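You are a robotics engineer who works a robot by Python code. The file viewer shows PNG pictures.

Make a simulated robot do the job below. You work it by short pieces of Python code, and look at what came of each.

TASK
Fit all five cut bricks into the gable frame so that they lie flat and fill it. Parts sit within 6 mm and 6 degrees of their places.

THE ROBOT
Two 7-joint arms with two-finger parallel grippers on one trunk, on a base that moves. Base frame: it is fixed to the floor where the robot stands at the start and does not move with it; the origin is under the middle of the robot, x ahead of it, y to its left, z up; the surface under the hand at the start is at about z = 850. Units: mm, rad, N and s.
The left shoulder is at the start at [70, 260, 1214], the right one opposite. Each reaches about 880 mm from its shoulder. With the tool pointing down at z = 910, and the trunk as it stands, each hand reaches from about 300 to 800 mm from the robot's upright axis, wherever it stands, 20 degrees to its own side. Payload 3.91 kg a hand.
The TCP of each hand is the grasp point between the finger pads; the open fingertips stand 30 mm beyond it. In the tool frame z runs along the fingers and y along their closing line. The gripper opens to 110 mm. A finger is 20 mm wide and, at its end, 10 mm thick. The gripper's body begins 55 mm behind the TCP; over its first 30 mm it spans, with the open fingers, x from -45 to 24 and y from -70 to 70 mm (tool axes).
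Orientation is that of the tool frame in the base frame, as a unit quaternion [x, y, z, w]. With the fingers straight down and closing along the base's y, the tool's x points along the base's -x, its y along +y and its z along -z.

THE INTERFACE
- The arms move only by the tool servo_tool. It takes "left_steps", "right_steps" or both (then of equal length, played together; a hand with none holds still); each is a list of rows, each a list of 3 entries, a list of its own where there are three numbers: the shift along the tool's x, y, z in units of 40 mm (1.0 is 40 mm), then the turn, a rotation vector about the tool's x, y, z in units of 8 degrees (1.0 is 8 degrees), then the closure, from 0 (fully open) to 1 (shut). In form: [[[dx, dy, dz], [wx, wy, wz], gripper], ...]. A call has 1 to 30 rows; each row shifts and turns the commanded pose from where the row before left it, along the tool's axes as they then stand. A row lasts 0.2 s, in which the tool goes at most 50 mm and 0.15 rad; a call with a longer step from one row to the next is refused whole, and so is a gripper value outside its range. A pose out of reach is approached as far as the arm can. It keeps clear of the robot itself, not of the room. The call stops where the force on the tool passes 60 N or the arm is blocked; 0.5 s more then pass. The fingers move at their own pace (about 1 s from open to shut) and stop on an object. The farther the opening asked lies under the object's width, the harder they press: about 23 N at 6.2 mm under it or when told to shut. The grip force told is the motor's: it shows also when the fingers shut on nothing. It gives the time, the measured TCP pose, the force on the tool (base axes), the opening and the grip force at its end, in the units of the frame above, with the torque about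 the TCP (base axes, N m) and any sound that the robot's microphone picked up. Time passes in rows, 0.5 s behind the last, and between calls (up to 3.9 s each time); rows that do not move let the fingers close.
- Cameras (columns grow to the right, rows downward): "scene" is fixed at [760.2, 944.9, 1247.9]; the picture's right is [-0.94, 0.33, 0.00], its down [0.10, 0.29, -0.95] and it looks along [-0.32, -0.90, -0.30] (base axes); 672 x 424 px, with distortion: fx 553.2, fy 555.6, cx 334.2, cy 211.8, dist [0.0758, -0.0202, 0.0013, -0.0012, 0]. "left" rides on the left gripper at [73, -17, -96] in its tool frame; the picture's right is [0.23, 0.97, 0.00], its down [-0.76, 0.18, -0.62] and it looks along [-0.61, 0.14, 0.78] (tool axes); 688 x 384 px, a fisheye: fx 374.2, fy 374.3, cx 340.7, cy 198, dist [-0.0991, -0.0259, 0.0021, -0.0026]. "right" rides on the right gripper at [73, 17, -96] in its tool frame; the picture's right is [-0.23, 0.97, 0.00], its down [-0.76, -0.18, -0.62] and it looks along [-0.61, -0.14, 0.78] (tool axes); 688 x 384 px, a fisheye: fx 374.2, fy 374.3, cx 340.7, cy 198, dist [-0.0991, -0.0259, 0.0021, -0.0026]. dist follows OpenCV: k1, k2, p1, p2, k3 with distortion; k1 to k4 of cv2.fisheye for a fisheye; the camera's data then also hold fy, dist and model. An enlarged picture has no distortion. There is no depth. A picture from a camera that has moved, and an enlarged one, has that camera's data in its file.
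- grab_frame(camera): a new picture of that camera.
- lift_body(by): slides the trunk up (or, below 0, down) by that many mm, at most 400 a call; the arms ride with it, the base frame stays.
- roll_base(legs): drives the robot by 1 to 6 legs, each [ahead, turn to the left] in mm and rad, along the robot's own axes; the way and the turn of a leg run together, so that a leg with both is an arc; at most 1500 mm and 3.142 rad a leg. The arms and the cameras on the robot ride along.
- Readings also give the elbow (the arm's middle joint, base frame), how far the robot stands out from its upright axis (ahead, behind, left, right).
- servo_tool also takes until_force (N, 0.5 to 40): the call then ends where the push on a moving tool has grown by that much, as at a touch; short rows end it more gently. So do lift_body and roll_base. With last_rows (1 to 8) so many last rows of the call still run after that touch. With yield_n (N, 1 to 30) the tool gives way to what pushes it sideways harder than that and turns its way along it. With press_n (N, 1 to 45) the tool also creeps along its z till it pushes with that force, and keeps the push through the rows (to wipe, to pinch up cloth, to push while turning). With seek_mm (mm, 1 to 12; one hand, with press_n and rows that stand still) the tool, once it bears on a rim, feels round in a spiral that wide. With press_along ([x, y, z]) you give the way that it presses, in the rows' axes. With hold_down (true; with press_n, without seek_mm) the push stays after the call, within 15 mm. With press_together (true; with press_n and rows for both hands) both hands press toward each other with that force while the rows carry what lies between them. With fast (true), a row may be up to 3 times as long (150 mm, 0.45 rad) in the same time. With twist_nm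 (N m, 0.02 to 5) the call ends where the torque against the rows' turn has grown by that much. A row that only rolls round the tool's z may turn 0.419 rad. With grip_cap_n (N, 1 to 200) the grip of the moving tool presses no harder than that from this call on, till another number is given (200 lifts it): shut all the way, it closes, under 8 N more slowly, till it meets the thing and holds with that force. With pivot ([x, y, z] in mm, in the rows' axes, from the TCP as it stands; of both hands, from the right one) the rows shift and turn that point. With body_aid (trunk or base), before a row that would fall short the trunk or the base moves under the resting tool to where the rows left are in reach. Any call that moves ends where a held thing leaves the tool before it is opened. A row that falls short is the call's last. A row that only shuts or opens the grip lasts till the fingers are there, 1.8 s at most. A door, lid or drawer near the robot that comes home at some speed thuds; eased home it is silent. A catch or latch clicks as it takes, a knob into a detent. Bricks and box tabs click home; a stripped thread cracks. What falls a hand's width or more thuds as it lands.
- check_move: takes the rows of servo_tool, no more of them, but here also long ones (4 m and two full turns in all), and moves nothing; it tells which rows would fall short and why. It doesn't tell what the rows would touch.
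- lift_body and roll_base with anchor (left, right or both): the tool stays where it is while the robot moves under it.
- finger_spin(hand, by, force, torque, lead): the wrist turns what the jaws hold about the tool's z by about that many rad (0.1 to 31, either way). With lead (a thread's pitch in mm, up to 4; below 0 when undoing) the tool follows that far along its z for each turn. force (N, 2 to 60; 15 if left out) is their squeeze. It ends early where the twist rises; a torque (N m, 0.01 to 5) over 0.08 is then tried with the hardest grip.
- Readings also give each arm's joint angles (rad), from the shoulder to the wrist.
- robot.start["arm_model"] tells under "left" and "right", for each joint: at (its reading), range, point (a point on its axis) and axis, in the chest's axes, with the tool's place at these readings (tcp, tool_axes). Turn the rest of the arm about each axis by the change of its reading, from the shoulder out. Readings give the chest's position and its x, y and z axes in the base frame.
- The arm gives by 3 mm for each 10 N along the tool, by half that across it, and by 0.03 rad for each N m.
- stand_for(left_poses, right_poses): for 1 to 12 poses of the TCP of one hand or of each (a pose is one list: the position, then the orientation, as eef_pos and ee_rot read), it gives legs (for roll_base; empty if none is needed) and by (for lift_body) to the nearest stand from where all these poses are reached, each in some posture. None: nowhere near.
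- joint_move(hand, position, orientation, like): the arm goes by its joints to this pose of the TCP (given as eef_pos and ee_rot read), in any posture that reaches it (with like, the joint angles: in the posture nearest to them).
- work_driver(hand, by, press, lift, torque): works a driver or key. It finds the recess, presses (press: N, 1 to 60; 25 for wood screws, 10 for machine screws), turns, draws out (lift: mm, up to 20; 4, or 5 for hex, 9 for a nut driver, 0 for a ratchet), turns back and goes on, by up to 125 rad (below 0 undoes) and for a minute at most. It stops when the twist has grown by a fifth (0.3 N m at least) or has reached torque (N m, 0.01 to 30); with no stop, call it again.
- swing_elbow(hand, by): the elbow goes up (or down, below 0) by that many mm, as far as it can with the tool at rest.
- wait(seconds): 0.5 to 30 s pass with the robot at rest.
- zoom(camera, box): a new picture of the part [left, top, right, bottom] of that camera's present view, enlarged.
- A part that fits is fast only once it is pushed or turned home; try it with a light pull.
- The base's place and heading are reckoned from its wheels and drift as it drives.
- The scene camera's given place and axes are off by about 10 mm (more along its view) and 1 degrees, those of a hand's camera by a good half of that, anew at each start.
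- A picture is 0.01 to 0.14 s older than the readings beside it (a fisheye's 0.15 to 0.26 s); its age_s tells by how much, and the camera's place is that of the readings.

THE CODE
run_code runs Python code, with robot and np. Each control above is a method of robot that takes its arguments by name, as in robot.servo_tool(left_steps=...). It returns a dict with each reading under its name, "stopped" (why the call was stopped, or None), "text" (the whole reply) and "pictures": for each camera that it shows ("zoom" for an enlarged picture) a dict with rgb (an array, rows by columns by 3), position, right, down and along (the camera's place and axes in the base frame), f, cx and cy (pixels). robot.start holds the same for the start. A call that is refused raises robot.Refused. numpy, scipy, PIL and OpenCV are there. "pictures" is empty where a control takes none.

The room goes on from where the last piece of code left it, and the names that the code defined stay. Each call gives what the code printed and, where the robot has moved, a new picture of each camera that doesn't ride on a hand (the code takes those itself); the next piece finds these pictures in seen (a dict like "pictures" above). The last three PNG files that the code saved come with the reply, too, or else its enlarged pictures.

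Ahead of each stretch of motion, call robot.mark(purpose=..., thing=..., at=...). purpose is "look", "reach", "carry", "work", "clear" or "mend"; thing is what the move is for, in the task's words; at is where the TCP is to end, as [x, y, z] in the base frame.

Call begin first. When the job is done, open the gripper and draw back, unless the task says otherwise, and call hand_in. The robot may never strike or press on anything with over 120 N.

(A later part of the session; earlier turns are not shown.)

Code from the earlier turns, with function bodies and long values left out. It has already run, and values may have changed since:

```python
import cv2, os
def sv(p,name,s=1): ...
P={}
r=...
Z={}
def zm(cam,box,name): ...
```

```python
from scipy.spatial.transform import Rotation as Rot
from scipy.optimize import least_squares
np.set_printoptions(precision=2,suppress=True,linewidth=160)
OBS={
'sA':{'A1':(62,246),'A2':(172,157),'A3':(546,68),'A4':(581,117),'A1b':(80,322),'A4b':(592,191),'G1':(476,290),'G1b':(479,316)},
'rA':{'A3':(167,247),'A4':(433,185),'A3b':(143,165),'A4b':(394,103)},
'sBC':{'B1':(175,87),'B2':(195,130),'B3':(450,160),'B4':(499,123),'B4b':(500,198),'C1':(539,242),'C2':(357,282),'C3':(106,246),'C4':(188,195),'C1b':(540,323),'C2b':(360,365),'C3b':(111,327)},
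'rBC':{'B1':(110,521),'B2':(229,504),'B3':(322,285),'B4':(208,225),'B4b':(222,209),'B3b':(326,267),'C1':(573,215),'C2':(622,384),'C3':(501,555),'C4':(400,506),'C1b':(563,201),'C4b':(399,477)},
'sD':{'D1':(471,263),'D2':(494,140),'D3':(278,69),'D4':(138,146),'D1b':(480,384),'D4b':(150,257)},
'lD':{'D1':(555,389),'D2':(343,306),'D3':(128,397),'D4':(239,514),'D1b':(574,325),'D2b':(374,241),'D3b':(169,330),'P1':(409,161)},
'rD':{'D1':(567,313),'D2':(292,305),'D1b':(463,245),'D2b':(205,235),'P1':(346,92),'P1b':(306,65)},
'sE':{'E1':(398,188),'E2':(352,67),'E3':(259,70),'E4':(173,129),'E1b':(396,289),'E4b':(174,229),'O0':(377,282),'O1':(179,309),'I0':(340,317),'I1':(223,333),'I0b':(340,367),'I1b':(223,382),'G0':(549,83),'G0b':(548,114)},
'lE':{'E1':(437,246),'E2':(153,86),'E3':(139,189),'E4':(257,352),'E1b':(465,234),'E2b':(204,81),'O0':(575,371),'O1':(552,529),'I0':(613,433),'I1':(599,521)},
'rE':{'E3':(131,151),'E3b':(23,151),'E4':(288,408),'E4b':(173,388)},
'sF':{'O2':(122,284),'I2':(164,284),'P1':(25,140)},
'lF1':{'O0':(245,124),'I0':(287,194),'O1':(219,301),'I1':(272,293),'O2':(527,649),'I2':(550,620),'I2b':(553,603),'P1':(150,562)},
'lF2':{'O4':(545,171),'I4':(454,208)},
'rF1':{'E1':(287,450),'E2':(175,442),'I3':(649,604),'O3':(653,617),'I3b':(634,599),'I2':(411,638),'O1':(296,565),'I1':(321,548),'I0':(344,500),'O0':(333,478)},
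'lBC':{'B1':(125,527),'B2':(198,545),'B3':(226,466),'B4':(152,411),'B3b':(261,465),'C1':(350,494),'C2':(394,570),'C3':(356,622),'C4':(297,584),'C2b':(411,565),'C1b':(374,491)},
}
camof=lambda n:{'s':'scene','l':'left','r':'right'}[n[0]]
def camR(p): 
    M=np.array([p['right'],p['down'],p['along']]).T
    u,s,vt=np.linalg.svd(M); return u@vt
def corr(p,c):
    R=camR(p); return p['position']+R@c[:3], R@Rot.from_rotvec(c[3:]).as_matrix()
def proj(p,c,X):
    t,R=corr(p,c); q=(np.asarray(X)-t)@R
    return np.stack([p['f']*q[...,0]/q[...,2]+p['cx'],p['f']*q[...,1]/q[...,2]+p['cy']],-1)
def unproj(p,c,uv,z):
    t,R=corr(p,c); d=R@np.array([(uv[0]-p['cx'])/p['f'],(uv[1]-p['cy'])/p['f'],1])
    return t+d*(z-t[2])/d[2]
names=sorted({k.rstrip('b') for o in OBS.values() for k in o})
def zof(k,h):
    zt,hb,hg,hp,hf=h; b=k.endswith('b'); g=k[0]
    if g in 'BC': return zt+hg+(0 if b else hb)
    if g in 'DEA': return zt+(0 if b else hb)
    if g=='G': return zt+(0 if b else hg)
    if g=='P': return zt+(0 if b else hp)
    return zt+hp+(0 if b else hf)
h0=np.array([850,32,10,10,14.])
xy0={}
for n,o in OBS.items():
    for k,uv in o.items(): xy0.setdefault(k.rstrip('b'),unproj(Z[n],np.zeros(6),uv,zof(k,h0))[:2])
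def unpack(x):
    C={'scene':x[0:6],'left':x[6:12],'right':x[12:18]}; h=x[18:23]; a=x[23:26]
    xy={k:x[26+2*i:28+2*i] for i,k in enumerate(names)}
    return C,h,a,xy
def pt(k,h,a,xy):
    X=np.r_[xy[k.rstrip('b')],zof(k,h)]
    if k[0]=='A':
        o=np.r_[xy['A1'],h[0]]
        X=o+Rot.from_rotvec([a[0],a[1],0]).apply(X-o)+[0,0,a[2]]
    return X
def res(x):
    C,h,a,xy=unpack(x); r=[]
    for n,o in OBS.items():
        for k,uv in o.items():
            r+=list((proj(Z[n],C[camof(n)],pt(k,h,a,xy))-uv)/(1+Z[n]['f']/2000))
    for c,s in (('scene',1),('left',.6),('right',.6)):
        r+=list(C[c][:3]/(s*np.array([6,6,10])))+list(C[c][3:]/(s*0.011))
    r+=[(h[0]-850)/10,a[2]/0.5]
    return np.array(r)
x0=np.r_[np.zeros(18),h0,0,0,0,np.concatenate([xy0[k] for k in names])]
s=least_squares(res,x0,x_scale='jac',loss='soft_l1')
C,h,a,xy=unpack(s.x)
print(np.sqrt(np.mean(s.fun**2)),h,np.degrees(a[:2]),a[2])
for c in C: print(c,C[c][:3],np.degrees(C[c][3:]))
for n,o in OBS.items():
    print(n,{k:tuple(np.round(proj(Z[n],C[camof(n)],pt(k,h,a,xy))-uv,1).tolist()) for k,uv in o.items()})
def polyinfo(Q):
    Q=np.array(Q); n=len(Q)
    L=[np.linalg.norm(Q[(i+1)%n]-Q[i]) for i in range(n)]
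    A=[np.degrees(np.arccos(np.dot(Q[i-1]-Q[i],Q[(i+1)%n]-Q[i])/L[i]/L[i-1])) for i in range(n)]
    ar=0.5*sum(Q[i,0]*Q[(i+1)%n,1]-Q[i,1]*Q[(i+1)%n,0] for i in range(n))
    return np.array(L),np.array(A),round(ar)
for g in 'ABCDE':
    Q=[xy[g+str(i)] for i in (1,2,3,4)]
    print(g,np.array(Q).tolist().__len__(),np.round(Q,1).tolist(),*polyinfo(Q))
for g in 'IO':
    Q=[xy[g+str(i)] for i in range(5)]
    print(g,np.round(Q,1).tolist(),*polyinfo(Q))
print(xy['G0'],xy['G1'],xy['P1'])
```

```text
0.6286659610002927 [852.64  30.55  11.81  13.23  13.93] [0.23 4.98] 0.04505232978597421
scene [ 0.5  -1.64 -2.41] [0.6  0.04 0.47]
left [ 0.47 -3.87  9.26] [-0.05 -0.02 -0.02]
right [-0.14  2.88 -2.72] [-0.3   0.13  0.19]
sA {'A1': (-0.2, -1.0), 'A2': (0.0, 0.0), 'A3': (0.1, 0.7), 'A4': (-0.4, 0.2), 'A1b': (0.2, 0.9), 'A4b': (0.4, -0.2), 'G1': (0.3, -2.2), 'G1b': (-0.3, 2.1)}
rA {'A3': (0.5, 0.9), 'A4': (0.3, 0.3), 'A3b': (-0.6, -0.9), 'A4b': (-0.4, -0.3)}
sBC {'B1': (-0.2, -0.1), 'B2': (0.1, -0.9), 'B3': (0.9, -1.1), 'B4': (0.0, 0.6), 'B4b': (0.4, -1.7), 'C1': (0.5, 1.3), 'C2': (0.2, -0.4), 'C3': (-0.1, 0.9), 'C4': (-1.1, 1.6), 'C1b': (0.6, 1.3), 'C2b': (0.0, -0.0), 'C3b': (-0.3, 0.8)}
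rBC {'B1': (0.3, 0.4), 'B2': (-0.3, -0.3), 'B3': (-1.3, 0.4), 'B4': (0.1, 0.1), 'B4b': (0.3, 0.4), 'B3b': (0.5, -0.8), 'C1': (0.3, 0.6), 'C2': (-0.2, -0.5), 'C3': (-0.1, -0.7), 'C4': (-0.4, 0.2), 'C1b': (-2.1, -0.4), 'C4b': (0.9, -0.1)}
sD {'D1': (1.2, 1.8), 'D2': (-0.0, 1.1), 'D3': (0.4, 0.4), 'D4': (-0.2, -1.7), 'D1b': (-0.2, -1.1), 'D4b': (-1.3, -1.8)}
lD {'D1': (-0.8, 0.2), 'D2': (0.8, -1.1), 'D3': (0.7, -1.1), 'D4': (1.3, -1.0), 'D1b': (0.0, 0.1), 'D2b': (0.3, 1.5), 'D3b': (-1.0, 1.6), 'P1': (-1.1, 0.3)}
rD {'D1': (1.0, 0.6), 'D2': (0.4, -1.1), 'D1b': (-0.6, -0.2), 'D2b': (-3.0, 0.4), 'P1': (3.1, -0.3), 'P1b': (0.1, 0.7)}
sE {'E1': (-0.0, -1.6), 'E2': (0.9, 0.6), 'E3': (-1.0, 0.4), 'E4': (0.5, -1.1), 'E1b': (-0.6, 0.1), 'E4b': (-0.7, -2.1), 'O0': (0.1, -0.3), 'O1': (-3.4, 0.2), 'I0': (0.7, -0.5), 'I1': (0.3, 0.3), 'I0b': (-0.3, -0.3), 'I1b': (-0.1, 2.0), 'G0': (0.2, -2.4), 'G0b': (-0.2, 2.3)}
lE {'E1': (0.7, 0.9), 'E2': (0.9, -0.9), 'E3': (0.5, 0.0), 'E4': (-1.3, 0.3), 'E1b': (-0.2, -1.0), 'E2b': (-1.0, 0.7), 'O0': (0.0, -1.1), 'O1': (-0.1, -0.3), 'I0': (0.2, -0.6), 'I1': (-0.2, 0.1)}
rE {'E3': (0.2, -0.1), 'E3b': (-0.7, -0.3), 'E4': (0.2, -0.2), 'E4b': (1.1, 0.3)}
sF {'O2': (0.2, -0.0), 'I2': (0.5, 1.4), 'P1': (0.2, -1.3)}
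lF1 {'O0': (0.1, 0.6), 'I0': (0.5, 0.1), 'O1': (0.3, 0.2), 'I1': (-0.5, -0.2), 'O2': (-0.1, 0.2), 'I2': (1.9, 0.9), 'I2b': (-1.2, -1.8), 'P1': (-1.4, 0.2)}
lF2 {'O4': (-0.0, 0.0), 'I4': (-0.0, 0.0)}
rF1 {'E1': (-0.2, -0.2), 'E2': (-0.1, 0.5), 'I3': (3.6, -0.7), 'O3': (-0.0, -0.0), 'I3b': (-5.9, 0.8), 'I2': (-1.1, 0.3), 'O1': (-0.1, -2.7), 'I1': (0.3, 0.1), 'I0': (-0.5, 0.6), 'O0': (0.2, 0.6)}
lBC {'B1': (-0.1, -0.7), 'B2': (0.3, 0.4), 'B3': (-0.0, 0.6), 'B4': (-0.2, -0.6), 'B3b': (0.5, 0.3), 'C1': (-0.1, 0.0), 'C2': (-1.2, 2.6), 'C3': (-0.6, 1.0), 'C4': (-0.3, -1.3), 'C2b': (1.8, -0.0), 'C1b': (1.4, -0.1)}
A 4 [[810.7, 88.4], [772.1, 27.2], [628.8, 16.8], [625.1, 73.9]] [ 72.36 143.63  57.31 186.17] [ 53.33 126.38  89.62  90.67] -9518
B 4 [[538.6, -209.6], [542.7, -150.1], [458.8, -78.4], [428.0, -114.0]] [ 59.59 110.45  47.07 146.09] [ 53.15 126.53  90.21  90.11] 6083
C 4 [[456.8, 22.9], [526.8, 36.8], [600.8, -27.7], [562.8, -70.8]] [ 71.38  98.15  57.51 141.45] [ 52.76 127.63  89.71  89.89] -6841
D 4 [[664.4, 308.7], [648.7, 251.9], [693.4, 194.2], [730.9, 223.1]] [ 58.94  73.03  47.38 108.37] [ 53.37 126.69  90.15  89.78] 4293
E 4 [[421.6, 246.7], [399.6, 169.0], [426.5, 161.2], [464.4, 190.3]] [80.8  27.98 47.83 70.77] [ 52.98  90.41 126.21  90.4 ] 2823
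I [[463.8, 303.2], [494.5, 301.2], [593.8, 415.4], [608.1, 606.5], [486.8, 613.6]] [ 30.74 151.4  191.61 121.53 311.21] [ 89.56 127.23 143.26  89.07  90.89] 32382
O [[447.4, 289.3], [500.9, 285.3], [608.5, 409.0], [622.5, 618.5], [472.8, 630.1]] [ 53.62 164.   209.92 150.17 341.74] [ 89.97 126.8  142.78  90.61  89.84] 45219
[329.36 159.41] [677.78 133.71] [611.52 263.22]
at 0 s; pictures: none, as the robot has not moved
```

```python
zm('left',[130,70,220,160],'lT1')
zm('scene',[400,30,512,135],'sTL')
zm('scene',[260,60,372,135],'sTR')
st=robot.start
def poseof(r,hand='left'): return np.array(r[hand+'_eef_pos'],float),Rot.from_quat(r[hand+'_ee_rot'])
for n,hand in (('lT1','left'),('lF2','left'),('sTL','left'),('sTR','right')):
    p,R=poseof(st,hand)
    for t in ([10,55,30],[-10,55,30],[10,-55,30],[-10,-55,30],[10,65,30],[-10,65,30]):
        print(n,t,proj(Z[n],np.zeros(6),p+R.apply(t)),proj(Z[n],C[camof(n)],p+R.apply(t)))
print(st['left_ee_rot'],st['left_eef_pos'])
```

```text
lT1 (688, 688, 3) {'position': array([ 342.7,  355.3, 1285.7]), 'right': array([-0.23,  0.97, -0.  ]), 'down': array([0.76, 0.18, 0.62]), 'along': array([ 0.61,  0.14, -0.78]), 'f': 1835.5, 'cx': 1311.9, 'cy': 840.0, 'age_s': 0.221}
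sTL (422, 672, 3) {'position': array([ 760.2,  944.9, 1247.9]), 'right': array([-0.94,  0.33,  0.  ]), 'down': array([ 0.1 ,  0.29, -0.95]), 'along': array([-0.32, -0.9 , -0.3 ]), 'f': 2252.2, 'cx': -156.4, 'cy': 731.7, 'age_s': 0.107}
sTR (422, 672, 3) {'position': array([ 760.2,  944.9, 1247.9]), 'right': array([-0.94,  0.33,  0.  ]), 'down': array([ 0.1 ,  0.29, -0.95]), 'along': array([-0.32, -0.9 , -0.3 ]), 'f': 3150.8, 'cx': 439.1, 'cy': 856.9, 'age_s': 0.107}
lT1 [10, 55, 30] [2020.32  619.83] [2062.46  655.21]
lT1 [-10, 55, 30] [1914.28  812.  ] [1946.35  856.26]
lT1 [10, -55, 30] [610.58 323.1 ] [551.23 340.1 ]
lT1 [-10, -55, 30] [612.22 560.96] [558.4  592.66]
lT1 [10, 65, 30] [2133.95  643.74] [2183.25  680.39]
lT1 [-10, 65, 30] [2020.24  832.43] [2058.51  877.56]
lF2 [10, 55, 30] [243.98 378.26] [283.7  411.61]
lF2 [-10, 55, 30] [144.02 559.4 ] [174.25 601.13]
lF2 [10, -55, 30] [-1084.89    98.56] [-1140.83   114.57]
lF2 [-10, -55, 30] [-1083.34   322.77] [-1134.07   352.65]
lF2 [10, 65, 30] [351.09 400.8 ] [397.56 435.35]
lF2 [-10, 65, 30] [243.9  578.66] [279.98 621.21]
sTL [10, 55, 30] [453.14 360.64] [443.08 387.3 ]
sTL [-10, 55, 30] [388.37 364.3 ] [378.7  391.53]
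sTL [10, -55, 30] [250.43 311.89] [241.58 339.46]
sTL [-10, -55, 30] [193.03 314.58] [184.5  342.66]
sTL [10, 65, 30] [474.91 365.88] [464.72 392.43]
sTL [-10, 65, 30] [409.39 369.65] [399.59 396.79]
sTR [10, 55, 30] [404.78 330.92] [396.75 371.34]
sTR [-10, 55, 30] [343.6  334.01] [335.83 374.95]
sTR [10, -55, 30] [301.74 287.89] [293.91 328.79]
sTR [-10, -55, 30] [245.59 290.44] [237.99 331.81]
sTR [10, 65, 30] [415.19 335.27] [407.14 375.64]
sTR [-10, 65, 30] [353.5  338.41] [345.72 379.31]
[0.0, 1.0, 0.0, 0.0] [415.9, 373.2, 1189.6]
at 0 s; pictures: lT1.png, sTL.png, sTR.png
```

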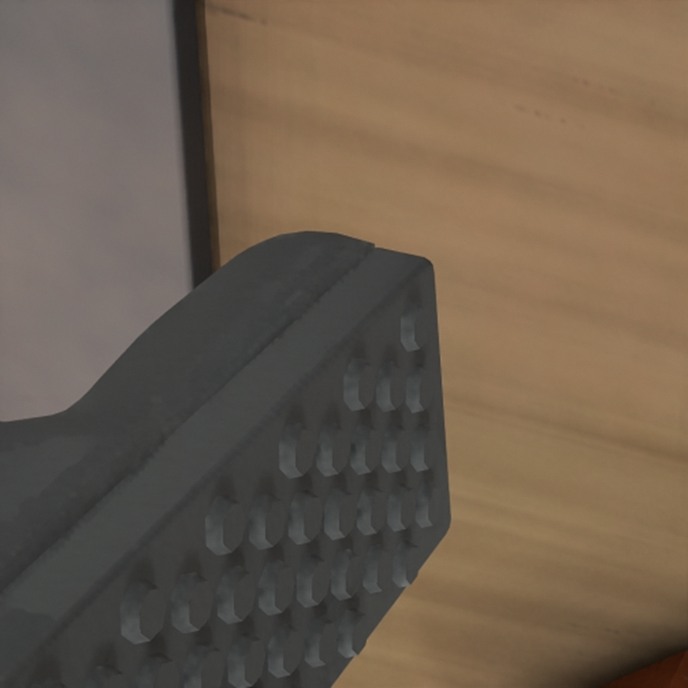

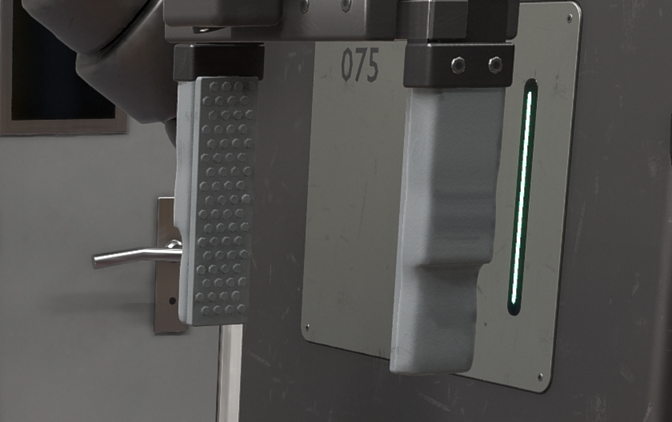

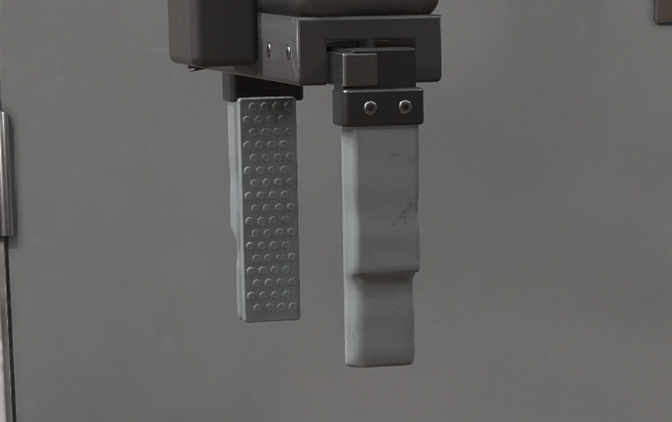

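```python
zm('right',[155,125,235,205],'rT1')
zm('right',[440,65,520,145],'rT2')
zm('left',[440,135,520,215],'lT2')
```

```text
rT1 (688, 688, 3) {'position': array([ 381.9,  -25.7, 1229.9]), 'right': array([ 0.23,  0.97, -0.  ]), 'down': array([ 0.76, -0.18,  0.62]), 'along': array([ 0.61, -0.14, -0.78]), 'f': 2463.9, 'cx': 1408.9, 'cy': 594.8, 'age_s': 0.183}
rT2 (688, 688, 3) {'position': array([ 381.9,  -25.7, 1229.9]), 'right': array([ 0.23,  0.97, -0.  ]), 'down': array([ 0.76, -0.18,  0.62]), 'along': array([ 0.61, -0.14, -0.78]), 'f': 2291.5, 'cx': -633.9, 'cy': 1002.7, 'age_s': 0.183}
lT2 (688, 688, 3) {'position': array([ 342.7,  355.3, 1285.7]), 'right': array([-0.23,  0.97, -0.  ]), 'down': array([0.76, 0.18, 0.62]), 'along': array([ 0.61,  0.14, -0.78]), 'f': 2545.3, 'cx': -697.2, 'cy': 522.4, 'age_s': 0.221}
at 0 s; pictures: rT1.png, rT2.png, lT2.png
```

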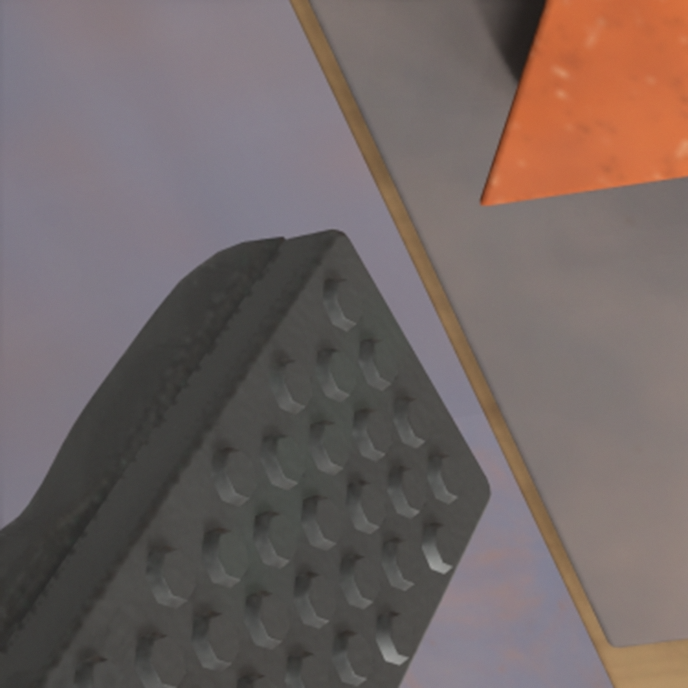

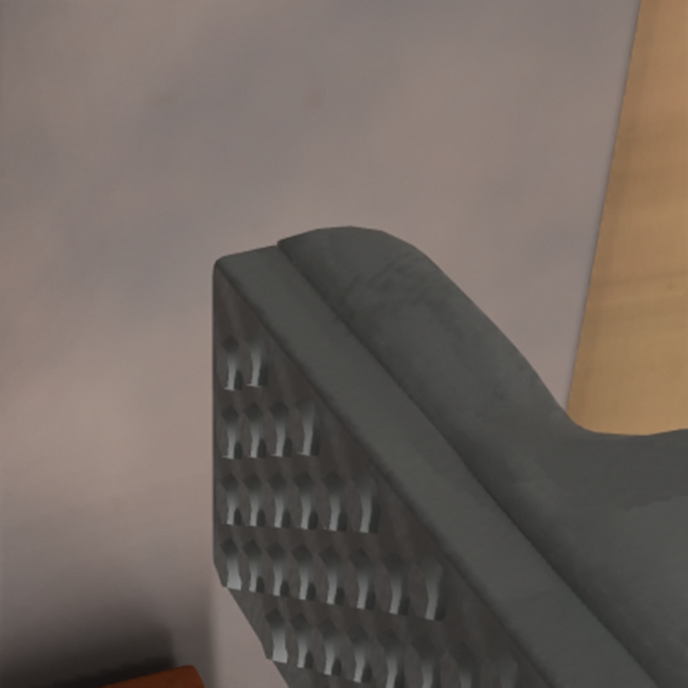

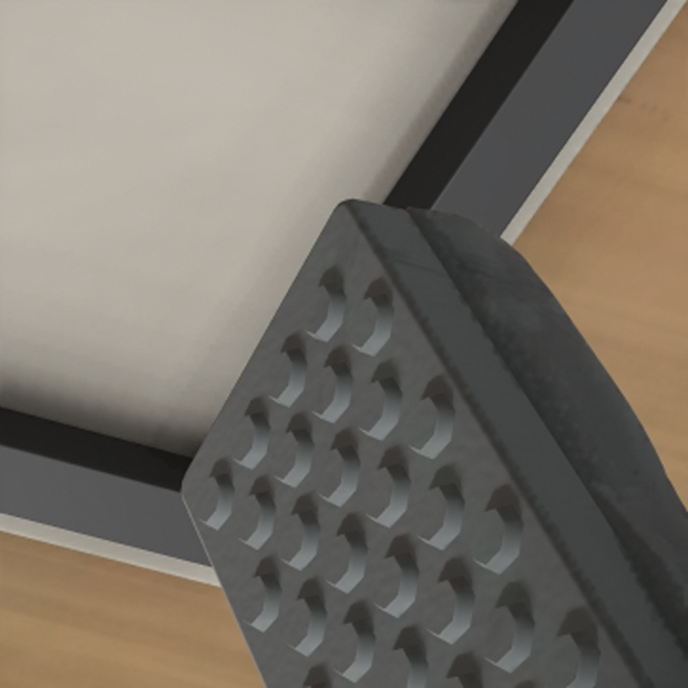

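```python
FO=[('lT1','left',(1,-1),(433,258)),('lT1','left',(-1,-1),(452,528)),('lT2','left',(1,1),(341,197)),('lT2','left',(-1,1),(179,490)),
('rT1','right',(1,-1),(343,227)),('rT1','right',(-1,-1),(493,493)),('rT2','right',(1,1),(213,259)),('rT2','right',(-1,1),(213,566)),
('sTL','left',(-1,-1),(192,326)),('sTL','left',(1,-1),(250,323)),('sTL','left',(-1,1),(389,374)),
('sTR','right',(-1,-1),(244,322)),('sTR','right',(1,-1),(300,319)),('sTR','right',(-1,1),(345,364))]
OBS['rF1'].pop('I3b',None)
def res2(x):
    r=list(res(x[:-3])); C=unpack(x[:-3])[0]; f=x[-3:]
    for n,hand,sg,uv in FO:
        p,R=poseof(st,hand)
        r+=list((proj(Z[n],C[camof(n)],p+R.apply([sg[0]*f[0],sg[1]*f[1],f[2]]))-uv)/3)
    r+=list((f-[10,55.5,30])/[0.5,1,0.3])
    return np.array(r)
s2=least_squares(res2,np.r_[s.x,10,55.5,30],x_scale='jac',loss='soft_l1')
C,h,a,xy=unpack(s2.x[:-3]); fg=s2.x[-3:]
print(np.sqrt(np.mean(s2.fun**2)),h,np.degrees(a[:2]),a[2],fg)
for c in C: print(c,C[c][:3],np.degrees(C[c][3:]))
print(s2.fun[-31:-3].reshape(-1,2).T*3)
for n,o in OBS.items():
    print(n,{k:tuple(np.round(proj(Z[n],C[camof(n)],pt(k,h,a,xy))-uv,1).tolist()) for k,uv in o.items()})
for g in 'ABCDE':
    Q=[xy[g+str(i)] for i in (1,2,3,4)]
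    print(g,np.round(Q,1).tolist(),*polyinfo(Q))
for g in 'IO':
    Q=[xy[g+str(i)] for i in range(5)]
    print(g,np.round(Q,1).tolist(),*polyinfo(Q))
print(xy['G0'],xy['G1'],xy['P1'])
for hand in ('left','right'):
    p,R=poseof(st,hand); print(R.inv().apply(P[hand]['position']-p), (R.inv().as_matrix()@camR(P[hand])).T.round(4).tolist())
print(r['text'])
```

```text
0.5418202961915651 [849.2   30.61  12.25  12.99  14.24] [0.18 5.07] 0.053336512594636176 [ 9.81 56.08 29.99]
scene [-3.32  4.87 -6.67] [0.71 0.09 0.57]
left [ 4.53 -0.28 15.81] [ 0.08 -0.18 -0.  ]
right [4.32 4.55 1.64] [-0.22  0.08  0.23]
[[ 0.16 -0.03  1.3  -0.98 -1.55  1.7  -0.71  0.46 -1.2  -3.75  0.14  2.15  0.65  1.78]
 [ 2.12  0.39 -0.44 -1.04  1.1  -0.44 -1.12  0.57  1.83  1.8  -0.12 -0.79 -0.72 -0.91]]
sA {'A1': (-0.3, -1.0), 'A2': (-0.0, 0.0), 'A3': (-0.1, 0.7), 'A4': (-0.7, -0.0), 'A1b': (0.3, 0.9), 'A4b': (0.3, -0.3), 'G1': (0.2, -2.8), 'G1b': (-0.2, 2.7)}
rA {'A3': (0.5, 0.8), 'A4': (0.4, 0.3), 'A3b': (-0.7, -1.0), 'A4b': (-0.4, -0.4)}
sBC {'B1': (-0.5, 0.5), 'B2': (-0.1, -0.5), 'B3': (0.7, -1.2), 'B4': (-0.2, 0.6), 'B4b': (0.2, -1.5), 'C1': (0.3, 0.8), 'C2': (0.0, -1.0), 'C3': (-0.3, 0.8), 'C4': (-1.4, 1.7), 'C1b': (0.6, 0.9), 'C2b': (-0.1, -0.4), 'C3b': (-0.3, 0.9)}
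rBC {'B1': (-0.1, 0.2), 'B2': (-0.5, -0.4), 'B3': (-1.4, 0.3), 'B4': (-0.0, -0.1), 'B4b': (0.2, 0.4), 'B3b': (0.5, -0.8), 'C1': (0.6, 0.6), 'C2': (-0.0, -0.5), 'C3': (0.0, -0.8), 'C4': (-0.4, 0.1), 'C1b': (-1.8, -0.3), 'C4b': (0.9, -0.1)}
sD {'D1': (0.9, 1.5), 'D2': (-0.5, 1.2), 'D3': (0.3, 0.9), 'D4': (-0.2, -1.3), 'D1b': (-0.4, -1.0), 'D4b': (-1.2, -1.1)}
lD {'D1': (-1.2, 0.5), 'D2': (0.4, -0.9), 'D3': (0.5, -1.3), 'D4': (0.9, -1.0), 'D1b': (-0.1, 0.4), 'D2b': (0.2, 1.8), 'D3b': (-0.9, 1.6), 'P1': (-1.1, 0.2)}
rD {'D1': (1.2, 0.2), 'D2': (0.7, -1.5), 'D1b': (-0.5, -0.4), 'D2b': (-2.8, 0.2), 'P1': (2.3, -0.7), 'P1b': (0.1, 1.0)}
sE {'E1': (0.3, -1.9), 'E2': (1.1, 0.5), 'E3': (-0.7, 0.5), 'E4': (0.7, -1.1), 'E1b': (-0.1, 0.1), 'E4b': (-0.4, -1.8), 'O0': (0.5, -0.7), 'O1': (-3.3, -0.0), 'I0': (0.9, -0.9), 'I1': (0.5, 0.0), 'I0b': (0.0, 0.5), 'I1b': (0.2, 2.8), 'G0': (0.2, -3.1), 'G0b': (-0.2, 2.9)}
lE {'E1': (0.6, 0.7), 'E2': (0.8, -1.1), 'E3': (0.4, -0.5), 'E4': (-1.5, -0.1), 'E1b': (-0.1, -0.9), 'E2b': (-0.8, 0.8), 'O0': (0.1, -1.1), 'O1': (-0.1, -0.3), 'I0': (0.2, -0.6), 'I1': (-0.2, 0.1)}
rE {'E3': (0.3, -0.0), 'E3b': (-0.5, 0.1), 'E4': (0.3, -0.1), 'E4b': (1.2, 0.7)}
sF {'O2': (0.4, -0.5), 'I2': (0.6, 0.9), 'P1': (-0.1, -0.6)}
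lF1 {'O0': (0.1, 0.6), 'I0': (0.5, 0.2), 'O1': (0.3, 0.2), 'I1': (-0.5, -0.2), 'O2': (0.0, 0.4), 'I2': (2.0, 1.1), 'I2b': (-1.0, -1.9), 'P1': (-1.3, 0.1)}
lF2 {'O4': (-0.0, -0.0), 'I4': (-0.0, -0.0)}
rF1 {'E1': (-0.2, 0.1), 'E2': (-0.1, 0.7), 'I3': (-0.0, 0.0), 'O3': (-0.0, 0.0), 'I2': (-1.2, 0.3), 'O1': (-0.1, -2.6), 'I1': (0.3, 0.3), 'I0': (-0.6, 0.9), 'O0': (0.1, 0.9)}
lBC {'B1': (0.3, -0.8), 'B2': (0.5, 0.4), 'B3': (-0.0, 0.5), 'B4': (0.1, -0.5), 'B3b': (0.6, 0.4), 'C1': (-0.4, -0.0), 'C2': (-1.5, 2.5), 'C3': (-0.9, 0.9), 'C4': (-0.4, -1.4), 'C2b': (1.6, -0.1), 'C1b': (1.3, -0.1)}
A [[815.5, 90.7], [776.8, 29.5], [633.5, 20.0], [629.8, 77.3]] [ 72.43 143.6   57.38 186.21] [ 53.5  126.17  89.86  90.48] -9540
B [[542.9, -206.6], [547.2, -147.0], [463.2, -75.1], [432.4, -110.8]] [ 59.76 110.54  47.16 146.24] [ 53.14 126.52  90.17  90.17] 6103
C [[461.4, 26.4], [531.5, 40.3], [605.4, -24.4], [567.3, -67.6]] [ 71.42  98.21  57.56 141.6 ] [ 52.8  127.6   89.81  89.79] -6854
D [[669.6, 312.5], [653.8, 255.6], [698.4, 197.9], [735.9, 226.7]] [ 58.97  73.01  47.36 108.4 ] [ 53.26 126.81  90.06  89.86] 4290
E [[426.6, 250.9], [404.4, 173.0], [431.2, 165.1], [469.2, 194.3]] [81.01 27.96 47.93 70.89] [ 52.9   90.45 126.16  90.49] 2831
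I [[468.9, 307.4], [499.6, 305.4], [599.1, 419.5], [613.5, 608.5], [492.2, 617.6]] [ 30.75 151.41 189.54 121.62 311.  ] [ 89.57 127.2  143.3   89.9   90.03] 32257
O [[452.5, 293.5], [506.0, 289.5], [613.8, 413.1], [628.0, 623.0], [478.3, 634.1]] [ 53.66 164.01 210.37 150.11 341.5 ] [ 90.01 126.74 142.8   90.35  90.11] 45233
[334.4  163.79] [682.61 137.08] [616.7  267.06]
[ 73.2 -17.9 -96.1] [[0.2258, 0.9742, 0.0005], [-0.7613, 0.1768, -0.6238], [-0.6078, 0.1404, 0.7816]]
[ 72.2   17.79 -93.76] [[-0.2265, 0.974, 0.0024], [-0.7625, -0.1758, -0.6226], [-0.606, -0.1429, 0.7825]]
taken
at 0 s; pictures: none, as the robot has not moved
```

```python
def R2(t): return np.array([[np.cos(t),-np.sin(t)],[np.sin(t),np.cos(t)]])
def rigid2(A,B):
    A=np.array(A);B=np.array(B);a0=A.mean(0);b0=B.mean(0);H=(A-a0).T@(B-b0)
    t=np.arctan2(H[0,1]-H[1,0],H[0,0]+H[1,1]); o=b0-R2(t)@a0
    return o,t,np.abs(A@R2(t).T+o-B).max()
def centroid(Q):
    Q=np.array(Q);N=np.roll(Q,-1,0);c=Q[:,0]*N[:,1]-Q[:,1]*N[:,0]
    return ((Q+N)*c[:,None]).sum(0)/(3*c.sum())
# frame axes: (v,u) = (across, along the base), right-handed
FR=np.array([[0,0],[30.7,0],[121.5,121.07],[121.5,311],[0,311]])
fo,ft,e=rigid2(FR[[0,1,2,4]],[xy['I%d'%i] for i in (0,1,2,4)]); print(fo,np.degrees(ft),e)
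sl=np.array([0.6,0.8]); dn=np.array([-0.8,0.6])
e2=np.array([1.75,1.6]); e3=e2+[28,0]; e4=e3+47.9*sl; e1=e2+[0,80.9]
d2=e1+[0,3.4]; d3=d2-73*dn; d4=d3+47.3*sl; d1=d4+108.45*dn
b2=d1+[0,3.4]; b3=b2-110.6*dn; b4=b3+47.3*sl; b1=b4+146.1*dn
c2=b1+[0,3.4]; c3=c2+[0,98.4]; c4=c3+[57.5,0]; c1=c4-[0,141.5]
a3=c4+[2.9,0]; a4=a3+[57.4,0]; a1=a4-[0,186.4]; a2=a3-[0,143.4]
TG={'A':np.array([a1,a2,a3,a4]),'B':np.array([b1,b2,b3,b4]),'C':np.array([c1,c2,c3,c4]),'D':np.array([d1,d2,d3,d4]),'E':np.array([e1,e2,e3,e4])}
for g in TG:
    o,t,e=rigid2(TG[g],[xy[g+str(i)] for i in (1,2,3,4)])
    print(g,TG[g].round(1).tolist(),'slope gap',((TG[g]-FR[1])@dn).min().round(2),'cen',centroid(TG[g]),'now',o+R2(t)@centroid(TG[g]),'turn',np.degrees(ft-t).round(1),'err',round(e,2))
def Rdown(psi): return Rot.from_euler('z',psi,degrees=True)*Rot.from_quat([0,1,0,0])
def rows_from(p,R,poses,grips):
    out=[]
    for (q,S),g in zip(poses,grips):
        out.append([(R.inv().apply(q-p)/40).tolist(),((R.inv()*S).as_rotvec()/np.radians(8)).tolist(),float(g)]); p,R=np.array(q,float),S
    return out
p0,R0=poseof(st); pr,Rr=poseof(st,'right')
def chk(seq):
    ps=[(np.array(w[:3],float),Rdown(w[3])) for w in seq]
    L=rows_from(p0,R0,ps,[0]*len(ps)); Rw=rows_from(pr,Rr,[(np.array([420,-380,1136.]),Rr)]*len(ps),[0]*len(ps))
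    try: print(robot.check_move(left_steps=L,right_steps=Rw)['text'])
    except robot.Refused as e: print('refused',e)
chk([(442,202,960,-106),(442,202,897,-106),(442,202,950,-106),(502,345,950,-94),(502,345,909,-94),(502,345,980,-94),(495,-134,980,-221),(495,-134,907,-221),(495,-134,980,-221),(510,150,980,-131),(535,440,980,-41),(535,440,909,-41),(535,440,980,-41),(712,54,980,4),(712,54,905,4),(712,54,980,4),(577,526,980,-94),(577,526,909,-94)])
chk([(687,250,980,-52),(687,250,900,-52),(515,395,980,-41),(515,395,915,-41),(520,200,980,-131),(543,-8,980,-221),(543,-8,910,-221),(543,-8,980,-221),(518,553,980,-94),(518,553,920,-94)])
```

```text
[468.97 307.59] -4.269886687627342 0.23382920102267235
A [[119.6, 123.0], [62.2, 166.0], [62.2, 309.4], [119.6, 309.4]] slope gap 2.69 cen [ 92.1  226.43] now [714.26  55.66] turn -98.3 err 0.49
B [[1.8, 207.6], [1.8, 148.4], [90.2, 82.0], [118.6, 119.9]] slope gap 1.59 cen [ 53.43 140.59] now [ 496.02 -135.97] turn -180.3 err 0.3
C [[59.2, 167.9], [1.8, 211.0], [1.8, 309.4], [59.2, 309.4]] slope gap 77.87 cen [ 32.22 248.73] now [539.79  -7.15] turn 127.2 err 0.38
D [[1.8, 145.0], [1.8, 85.9], [60.2, 42.1], [88.5, 79.9]] slope gap 1.7 cen [38.51 89.82] now [690.27 249.58] turn 11.2 err 0.1
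E [[1.8, 82.5], [1.8, 1.6], [29.8, 1.6], [58.5, 39.9]] slope gap 1.72 cen [22.43 36.23] now [433.7 200.6] turn 11.7 err 0.18
left hand would fall short: row 1, 2, 3, 4, 7, 8, 9, 10, 11, 14, 15, 16, 17 (row 1: joint 1, 2 at its end (1 is at the shoulder); short by 42.0 mm and 0.262 rad; another posture of the arm reaches the last pose; with body_aid the robot looks for a place from which the rows are in reach)
right hand would fall short: row 1, 2, 3, 4, 5, 6, 7, 8, 9, 10, 11, 12, 13, 14, 15, 16, 17, 18 (row 1: joint 3, 7 at its end (1 is at the shoulder); short by 198.0 mm and 0.0 rad; another posture of the arm reaches the last pose; with body_aid the robot looks for a place from which the rows are in reach)
left hand would fall short: row 1, 2, 3, 5, 6, 7, 8, 9 (row 1: joint 1, 2, 5 at its end (1 is at the shoulder); short by 149.0 mm and 0.384 rad; another posture of the arm reaches the last pose; with body_aid the robot looks for a place from which the rows are in reach)
right hand would fall short: row 1, 2, 3, 4, 5, 6, 7, 8, 9, 10 (row 1: joint 3, 7 at its end (1 is at the shoulder); short by 201.0 mm and 0.0 rad; another posture of the arm reaches the last pose; with body_aid the robot looks for a place from which the rows are in reach)
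at 0 s; pictures: scene
```

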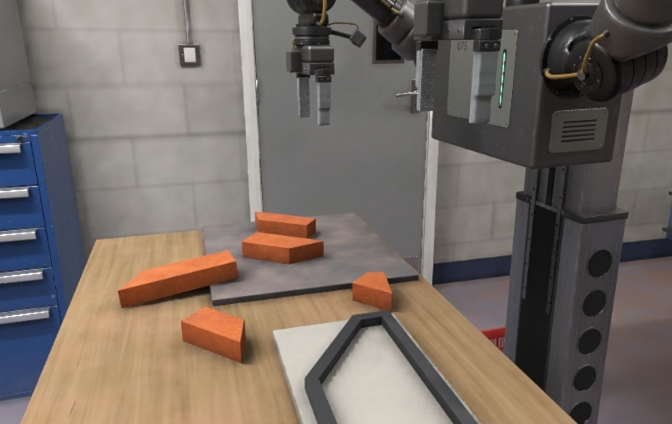

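```python
AM=st['arm_model']; CH=np.array(st['chest position'])
def fk(hand,q,full=False,ch=None):
    m=AM[hand]; R=np.eye(3); t=np.zeros(3); pts=[];axs=[]
    ch=CH if ch is None else ch
    for i in range(7):
        ax=np.array(m['axis'][i]); ax=ax/np.linalg.norm(ax); p=np.array(m['point'][i])
        pts.append(R@p+t+ch); axs.append(R@ax)
        Ri=cv2.Rodrigues(ax*(q[i]-m['at'][i]))[0]
        t=t+R@(p-Ri@p); R=R@Ri
    T=np.array(m['tool_axes']).T; u,_,vt=np.linalg.svd(T)
    P_=R@np.array(m['tcp'])+t+ch; RR=R@(u@vt)
    if full: return P_,RR,np.array(pts),np.array(axs)
    return P_,RR
def ik(hand,p,R,q0,ch=None,it=80,center=0.15):
    rg=np.array(AM[hand]['range']); q=np.array(q0,float); Rm=R.as_matrix()
    for k in range(it):
        P_,RR,pts,axs=fk(hand,q,True,ch)
        e=np.r_[(p-P_)/300,cv2.Rodrigues(Rm@RR.T)[0].ravel()]
        J=np.vstack([np.cross(axs,P_-pts).T/300,axs.T])
        Ji=J.T@np.linalg.inv(J@J.T+1e-3*np.eye(6))
        g=np.exp(-(q-rg[:,0])/0.35)-np.exp(-(rg[:,1]-q)/0.35)
        dq=Ji@e+(np.eye(7)-Ji@J)@g*(center*3 if k<it-8 else 0)
        dq*=min(1,0.3/max(np.abs(dq).max(),1e-9))
        q=np.clip(q+dq,rg[:,0],rg[:,1])
    return q,np.linalg.norm(e),min((q-rg[:,0]).min(),(rg[:,1]-q).min()),pts[3]
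rng=np.random.default_rng(0)
def fams(hand,w,ch=None,n=30):
    rg=np.array(AM[hand]['range']); out=[]
    for k in range(n):
        q,e,mg,el=ik(hand,np.array(w[:3],float),Rdown(w[3]),rng.uniform(rg[:,0],rg[:,1]),ch,it=120)
        if e<2e-3 and not any(np.abs(q-o[0]).max()<0.3 for o in out): out.append((q,round(mg,2),el))
    return out
for w in [(442,202,960,-106),(442,202,960,74),(495,-134,980,-41),(712,54,905,4),(577,526,909,-94)]:
    print(w)
    for o in fams('left',w): print('  ',*o)
for w in [(420,-380,1136,0),(420,-380,1136,-50)]:
    print(w)
    for o in fams('right',w): print('  ',*o)
```

```text
(442, 202, 960, -106)
   [ 1.95  0.48 -2.1   2.15 -1.1   0.1   1.32] 0.36 [ 399.14  410.51 1328.22]
(442, 202, 960, 74)
   [ 1.95  0.48 -2.1   2.15 -1.1   0.1  -1.82] 0.37 [ 399.12  410.21 1328.67]
(495, -134, 980, -41)
(712, 54, 905, 4)
   [ 1.19 -0.27 -0.1   0.43 -0.18 -1.63  0.54] 0.13 [ 419.1   155.51 1106.95]
(577, 526, 909, -94)
   [ 1.73  0.82 -2.13  1.1  -1.22  0.29  0.23] 0.25 [ 346.69  518.61 1240.91]
   [1.77 0.17 2.2  1.17 1.02 0.43 1.67] 0.37 [ 434.77  350.12 1268.05]
(420, -380, 1136, 0)
   [-0.42  2.4   0.52  2.13 -1.08  0.58  2.67] 0.17 [ 213.46 -504.63 1466.15]
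   [ 2.53 -0.27  2.24  2.14  0.79  0.6   2.92] 0.09 [ 298.33 -183.45 1506.85]
   [ 2.52  0.89 -2.24  2.11 -1.4   0.53  2.64] 0.07 [ 234.59 -539.24 1411.4 ]
(420, -380, 1136, -50)
   [ 2.54  0.88 -2.27  2.11 -1.38  0.54 -2.77] 0.09 [ 233.22 -537.77 1414.57]
   [ 2.47 -0.31  2.15  2.13  0.9   0.59 -2.48] 0.1 [ 311.13 -171.22 1492.83]
   [-0.4   2.43  0.47  2.13 -1.02  0.58 -2.73] 0.14 [ 210.94 -497.31 1474.41]
at 0 s; pictures: none, as the robot has not moved
```

```python
WP=[('E',(442,202,900,-106)),('Eh',(442,202,980,-106)),('Ep',(502,345,909,-94)),('B',(495,-134,907,-221)),('Bh',(495,-134,970,-221)),('Bp',(535,440,909,-41)),('A',(712,54,905,4)),('Ap',(577,526,909,-94)),('D',(687,250,900,-52)),('C',(543,-8,910,-221)),('Cp',(518,553,920,-94))]
import time
def inrob(w,th):
    p=R2(-np.radians(th))@np.array(w[:2],float); return np.r_[p,w[2]],Rdown(w[3]-th)
t0=time.time()
for th in (-20,-30,-40):
  for lift in (0,70,140):
    ch=CH+[0,0,lift]; q=np.array([1.7,0.5,-1.9,2.0,-1.0,0.0,1.3]); out=[]
    for n,w in WP:
        q,e,mg,el=ik('left',*inrob(w,th),q,ch,it=60)
        rg=np.array(AM['left']['range']); m6=np.minimum(q-rg[:,0],rg[:,1]-q)[:6]
        out.append('%s %.2f(j%d) %.1f%s'%(n,m6.min(),m6.argmin()+1,q[6],'!' if e>3e-3 else ''))
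    print(th,lift,' | '.join(out))
print(time.time()-t0)
print(robot.stand_for(left_poses=[list(map(float,w[:3]))+Rdown(w[3]).as_quat().tolist() for n,w in WP])['text'])
```

```text
-20 0 E 0.09(j4) 1.5 | Eh 0.01(j4) 1.5 | Ep 0.07(j5) 1.0 | B 0.39(j5) -0.4 | Bh 0.40(j5) -0.3 | Bp 0.07(j5) -3.0! | A 0.00(j3) -3.0! | Ap 0.00(j3) -3.0! | D 0.00(j3) -3.0! | C 0.37(j5) -0.5 | Cp 0.52(j5) 0.4
-20 70 E 0.23(j4) 1.3 | Eh 0.08(j4) 1.5 | Ep 0.24(j5) 0.9 | B 0.38(j5) -0.5 | Bh 0.39(j5) -0.4 | Bp 0.25(j5) 1.5 | A 0.24(j5) 2.5 | Ap 0.27(j5) 0.2 | D 0.34(j5) 1.5 | C 0.38(j5) -0.6 | Cp 0.31(j5) 0.2
-20 140 E 0.38(j5) 1.2 | Eh 0.21(j4) 1.4 | Ep 0.41(j5) 0.8 | B 0.37(j5) -0.6 | Bh 0.38(j5) -0.5 | Bp 0.45(j5) 1.4 | A 0.32(j5) 2.4 | Ap 0.46(j5) 0.2 | D 0.41(j5) 1.4 | C 0.39(j5) -0.7 | Cp 0.51(j5) 0.2
-30 0 E 0.00(j4) 1.5! | Eh 0.00(j4) 1.6! | Ep 0.30(j4) 1.0 | B 0.00(j1) -0.2! | Bh 0.00(j1) -0.2! | Bp 0.00(j1) 1.4! | A 0.00(j1) 3.0! | Ap 0.62(j2) 0.5 | D 0.18(j1) 1.8 | C 0.00(j1) -0.4! | Cp 0.00(j1) 0.0!
-30 70 E 0.11(j4) 1.3 | Eh 0.00(j4) 1.5! | Ep 0.41(j5) 0.9 | B 0.38(j5) -0.3 | Bh 0.39(j5) -0.2 | Bp 0.60(j5) 1.5 | A 0.24(j5) 2.7 | Ap 0.58(j5) 0.3 | D 0.31(j5) 1.5 | C 0.36(j5) -0.5 | Cp 0.70(j2) 0.4
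-30 140 E 0.30(j4) 1.1 | Eh 0.09(j4) 1.4 | Ep 0.55(j4) 0.8 | B 0.39(j5) -0.5 | Bh 0.38(j5) -0.3 | Bp 0.71(j5) 1.4 | A 0.29(j5) 2.6 | Ap 0.69(j5) 0.3 | D 0.42(j5) 1.4 | C 0.39(j5) -0.6 | Cp 0.85(j2) 0.4
-40 0 E 0.00(j4) 1.5! | Eh 0.00(j4) 1.4! | Ep 0.27(j4) 0.9 | B 0.00(j1) -0.1! | Bh 0.00(j2) -0.1! | Bp 0.00(j1) 1.3! | A 0.03(j1) 3.0 | Ap 0.53(j2) 0.5 | D 0.54(j1) 1.7 | C 0.11(j2) -0.3 | Cp 0.45(j2) 0.5
-40 70 E 0.04(j4) 1.3 | Eh 0.00(j4) 1.4! | Ep 0.37(j4) 0.8 | B 0.37(j5) -0.2 | Bh 0.36(j5) -0.1 | Bp 0.63(j2) 1.5 | A 0.24(j5) 2.8 | Ap 0.69(j2) 0.5 | D 0.27(j5) 1.5 | C 0.32(j5) -0.5 | Cp 0.61(j2) 0.5
-40 140 E 0.23(j4) 1.1 | Eh 0.01(j4) 1.3 | Ep 0.51(j4) 0.8 | B 0.39(j5) -0.3 | Bh 0.37(j5) -0.2 | Bp 0.78(j4) 1.5 | A 0.30(j5) 2.6 | Ap 0.85(j2) 0.6 | D 0.45(j5) 1.4 | C 0.39(j5) -0.6 | Cp 0.80(j2) 0.6
1.1218593120574951
legs: [[0.0, -0.524]]
by: 100.0
at 0 s; pictures: scene
```

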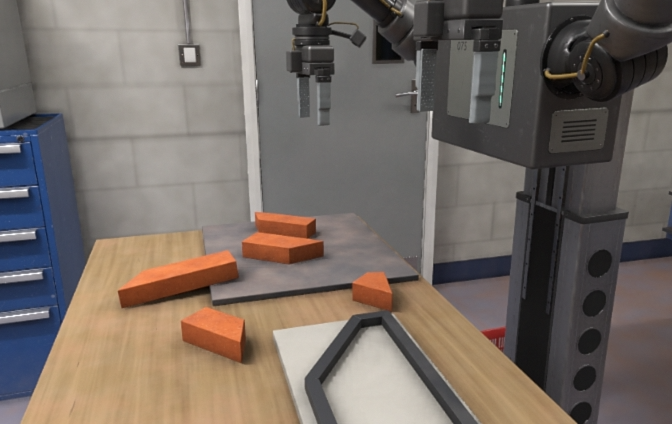

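```python
th=-0.545
pe=np.r_[R2(th)@p0[:2],p0[2]+140]
robot.mark(purpose='reach',thing='smallest cut brick',at=pe.round().tolist())
r=robot.roll_base(legs=[[0,th]]); print(r['stopped'])
if not r['stopped']:
    r=robot.lift_body(by=140)
print(r['text']); cur=r
g=robot.grab_frame(camera='left'); sv(g['pictures']['left'],'l.png',2); print(g.keys())
```

```text
None
clock: 4.4
left_eef_pos: [547.6, 111.5, 1329.1]
left_ee_rot: [0.262, 0.965, 0.0, 0.0]
left_force: [0.6, 0.7, -0.1]
left_ft_torque: [0.01, 0.0, 0.03]
left_grip_width: 110.0
left_grasp_force: 0.1
left_joint angles: [-0.344, 2.433, 0.586, 2.07, -1.175, 0.716, 2.63]
left_elbow: [416.8, 326.2, 1624.7]
right_eef_pos: [370.3, -267.8, 1273.5]
right_ee_rot: [0.262, 0.965, -0.001, -0.001]
right_force: [-0.3, 0.3, -0.4]
right_ft_torque: [0.04, 0.01, 0.0]
right_grip_width: 110.1
right_grasp_force: 0.0
right_joint angles: [2.194, 0.124, -1.787, 1.812, -1.285, 0.567, -3.009]
right_elbow: [188.9, -432.8, 1567.5]
trunk travel left (down, up): [-864.0, 76.0]
robot x, y, heading: [0.6, 0.3, -0.532]
stands out: [502.0, 284.0, 576.0, 340.0]
chest position: [0.4, 0.0, 1352.5]
chest axes: [[0.8624, -0.5062, -0.0006], [0.5062, 0.8624, -0.0003], [0.0007, 0.0, 1.0]]
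dict_keys(['stopped', 'text', 'taken', 'pictures'])
at 4 s; pictures: scene, l.png
```

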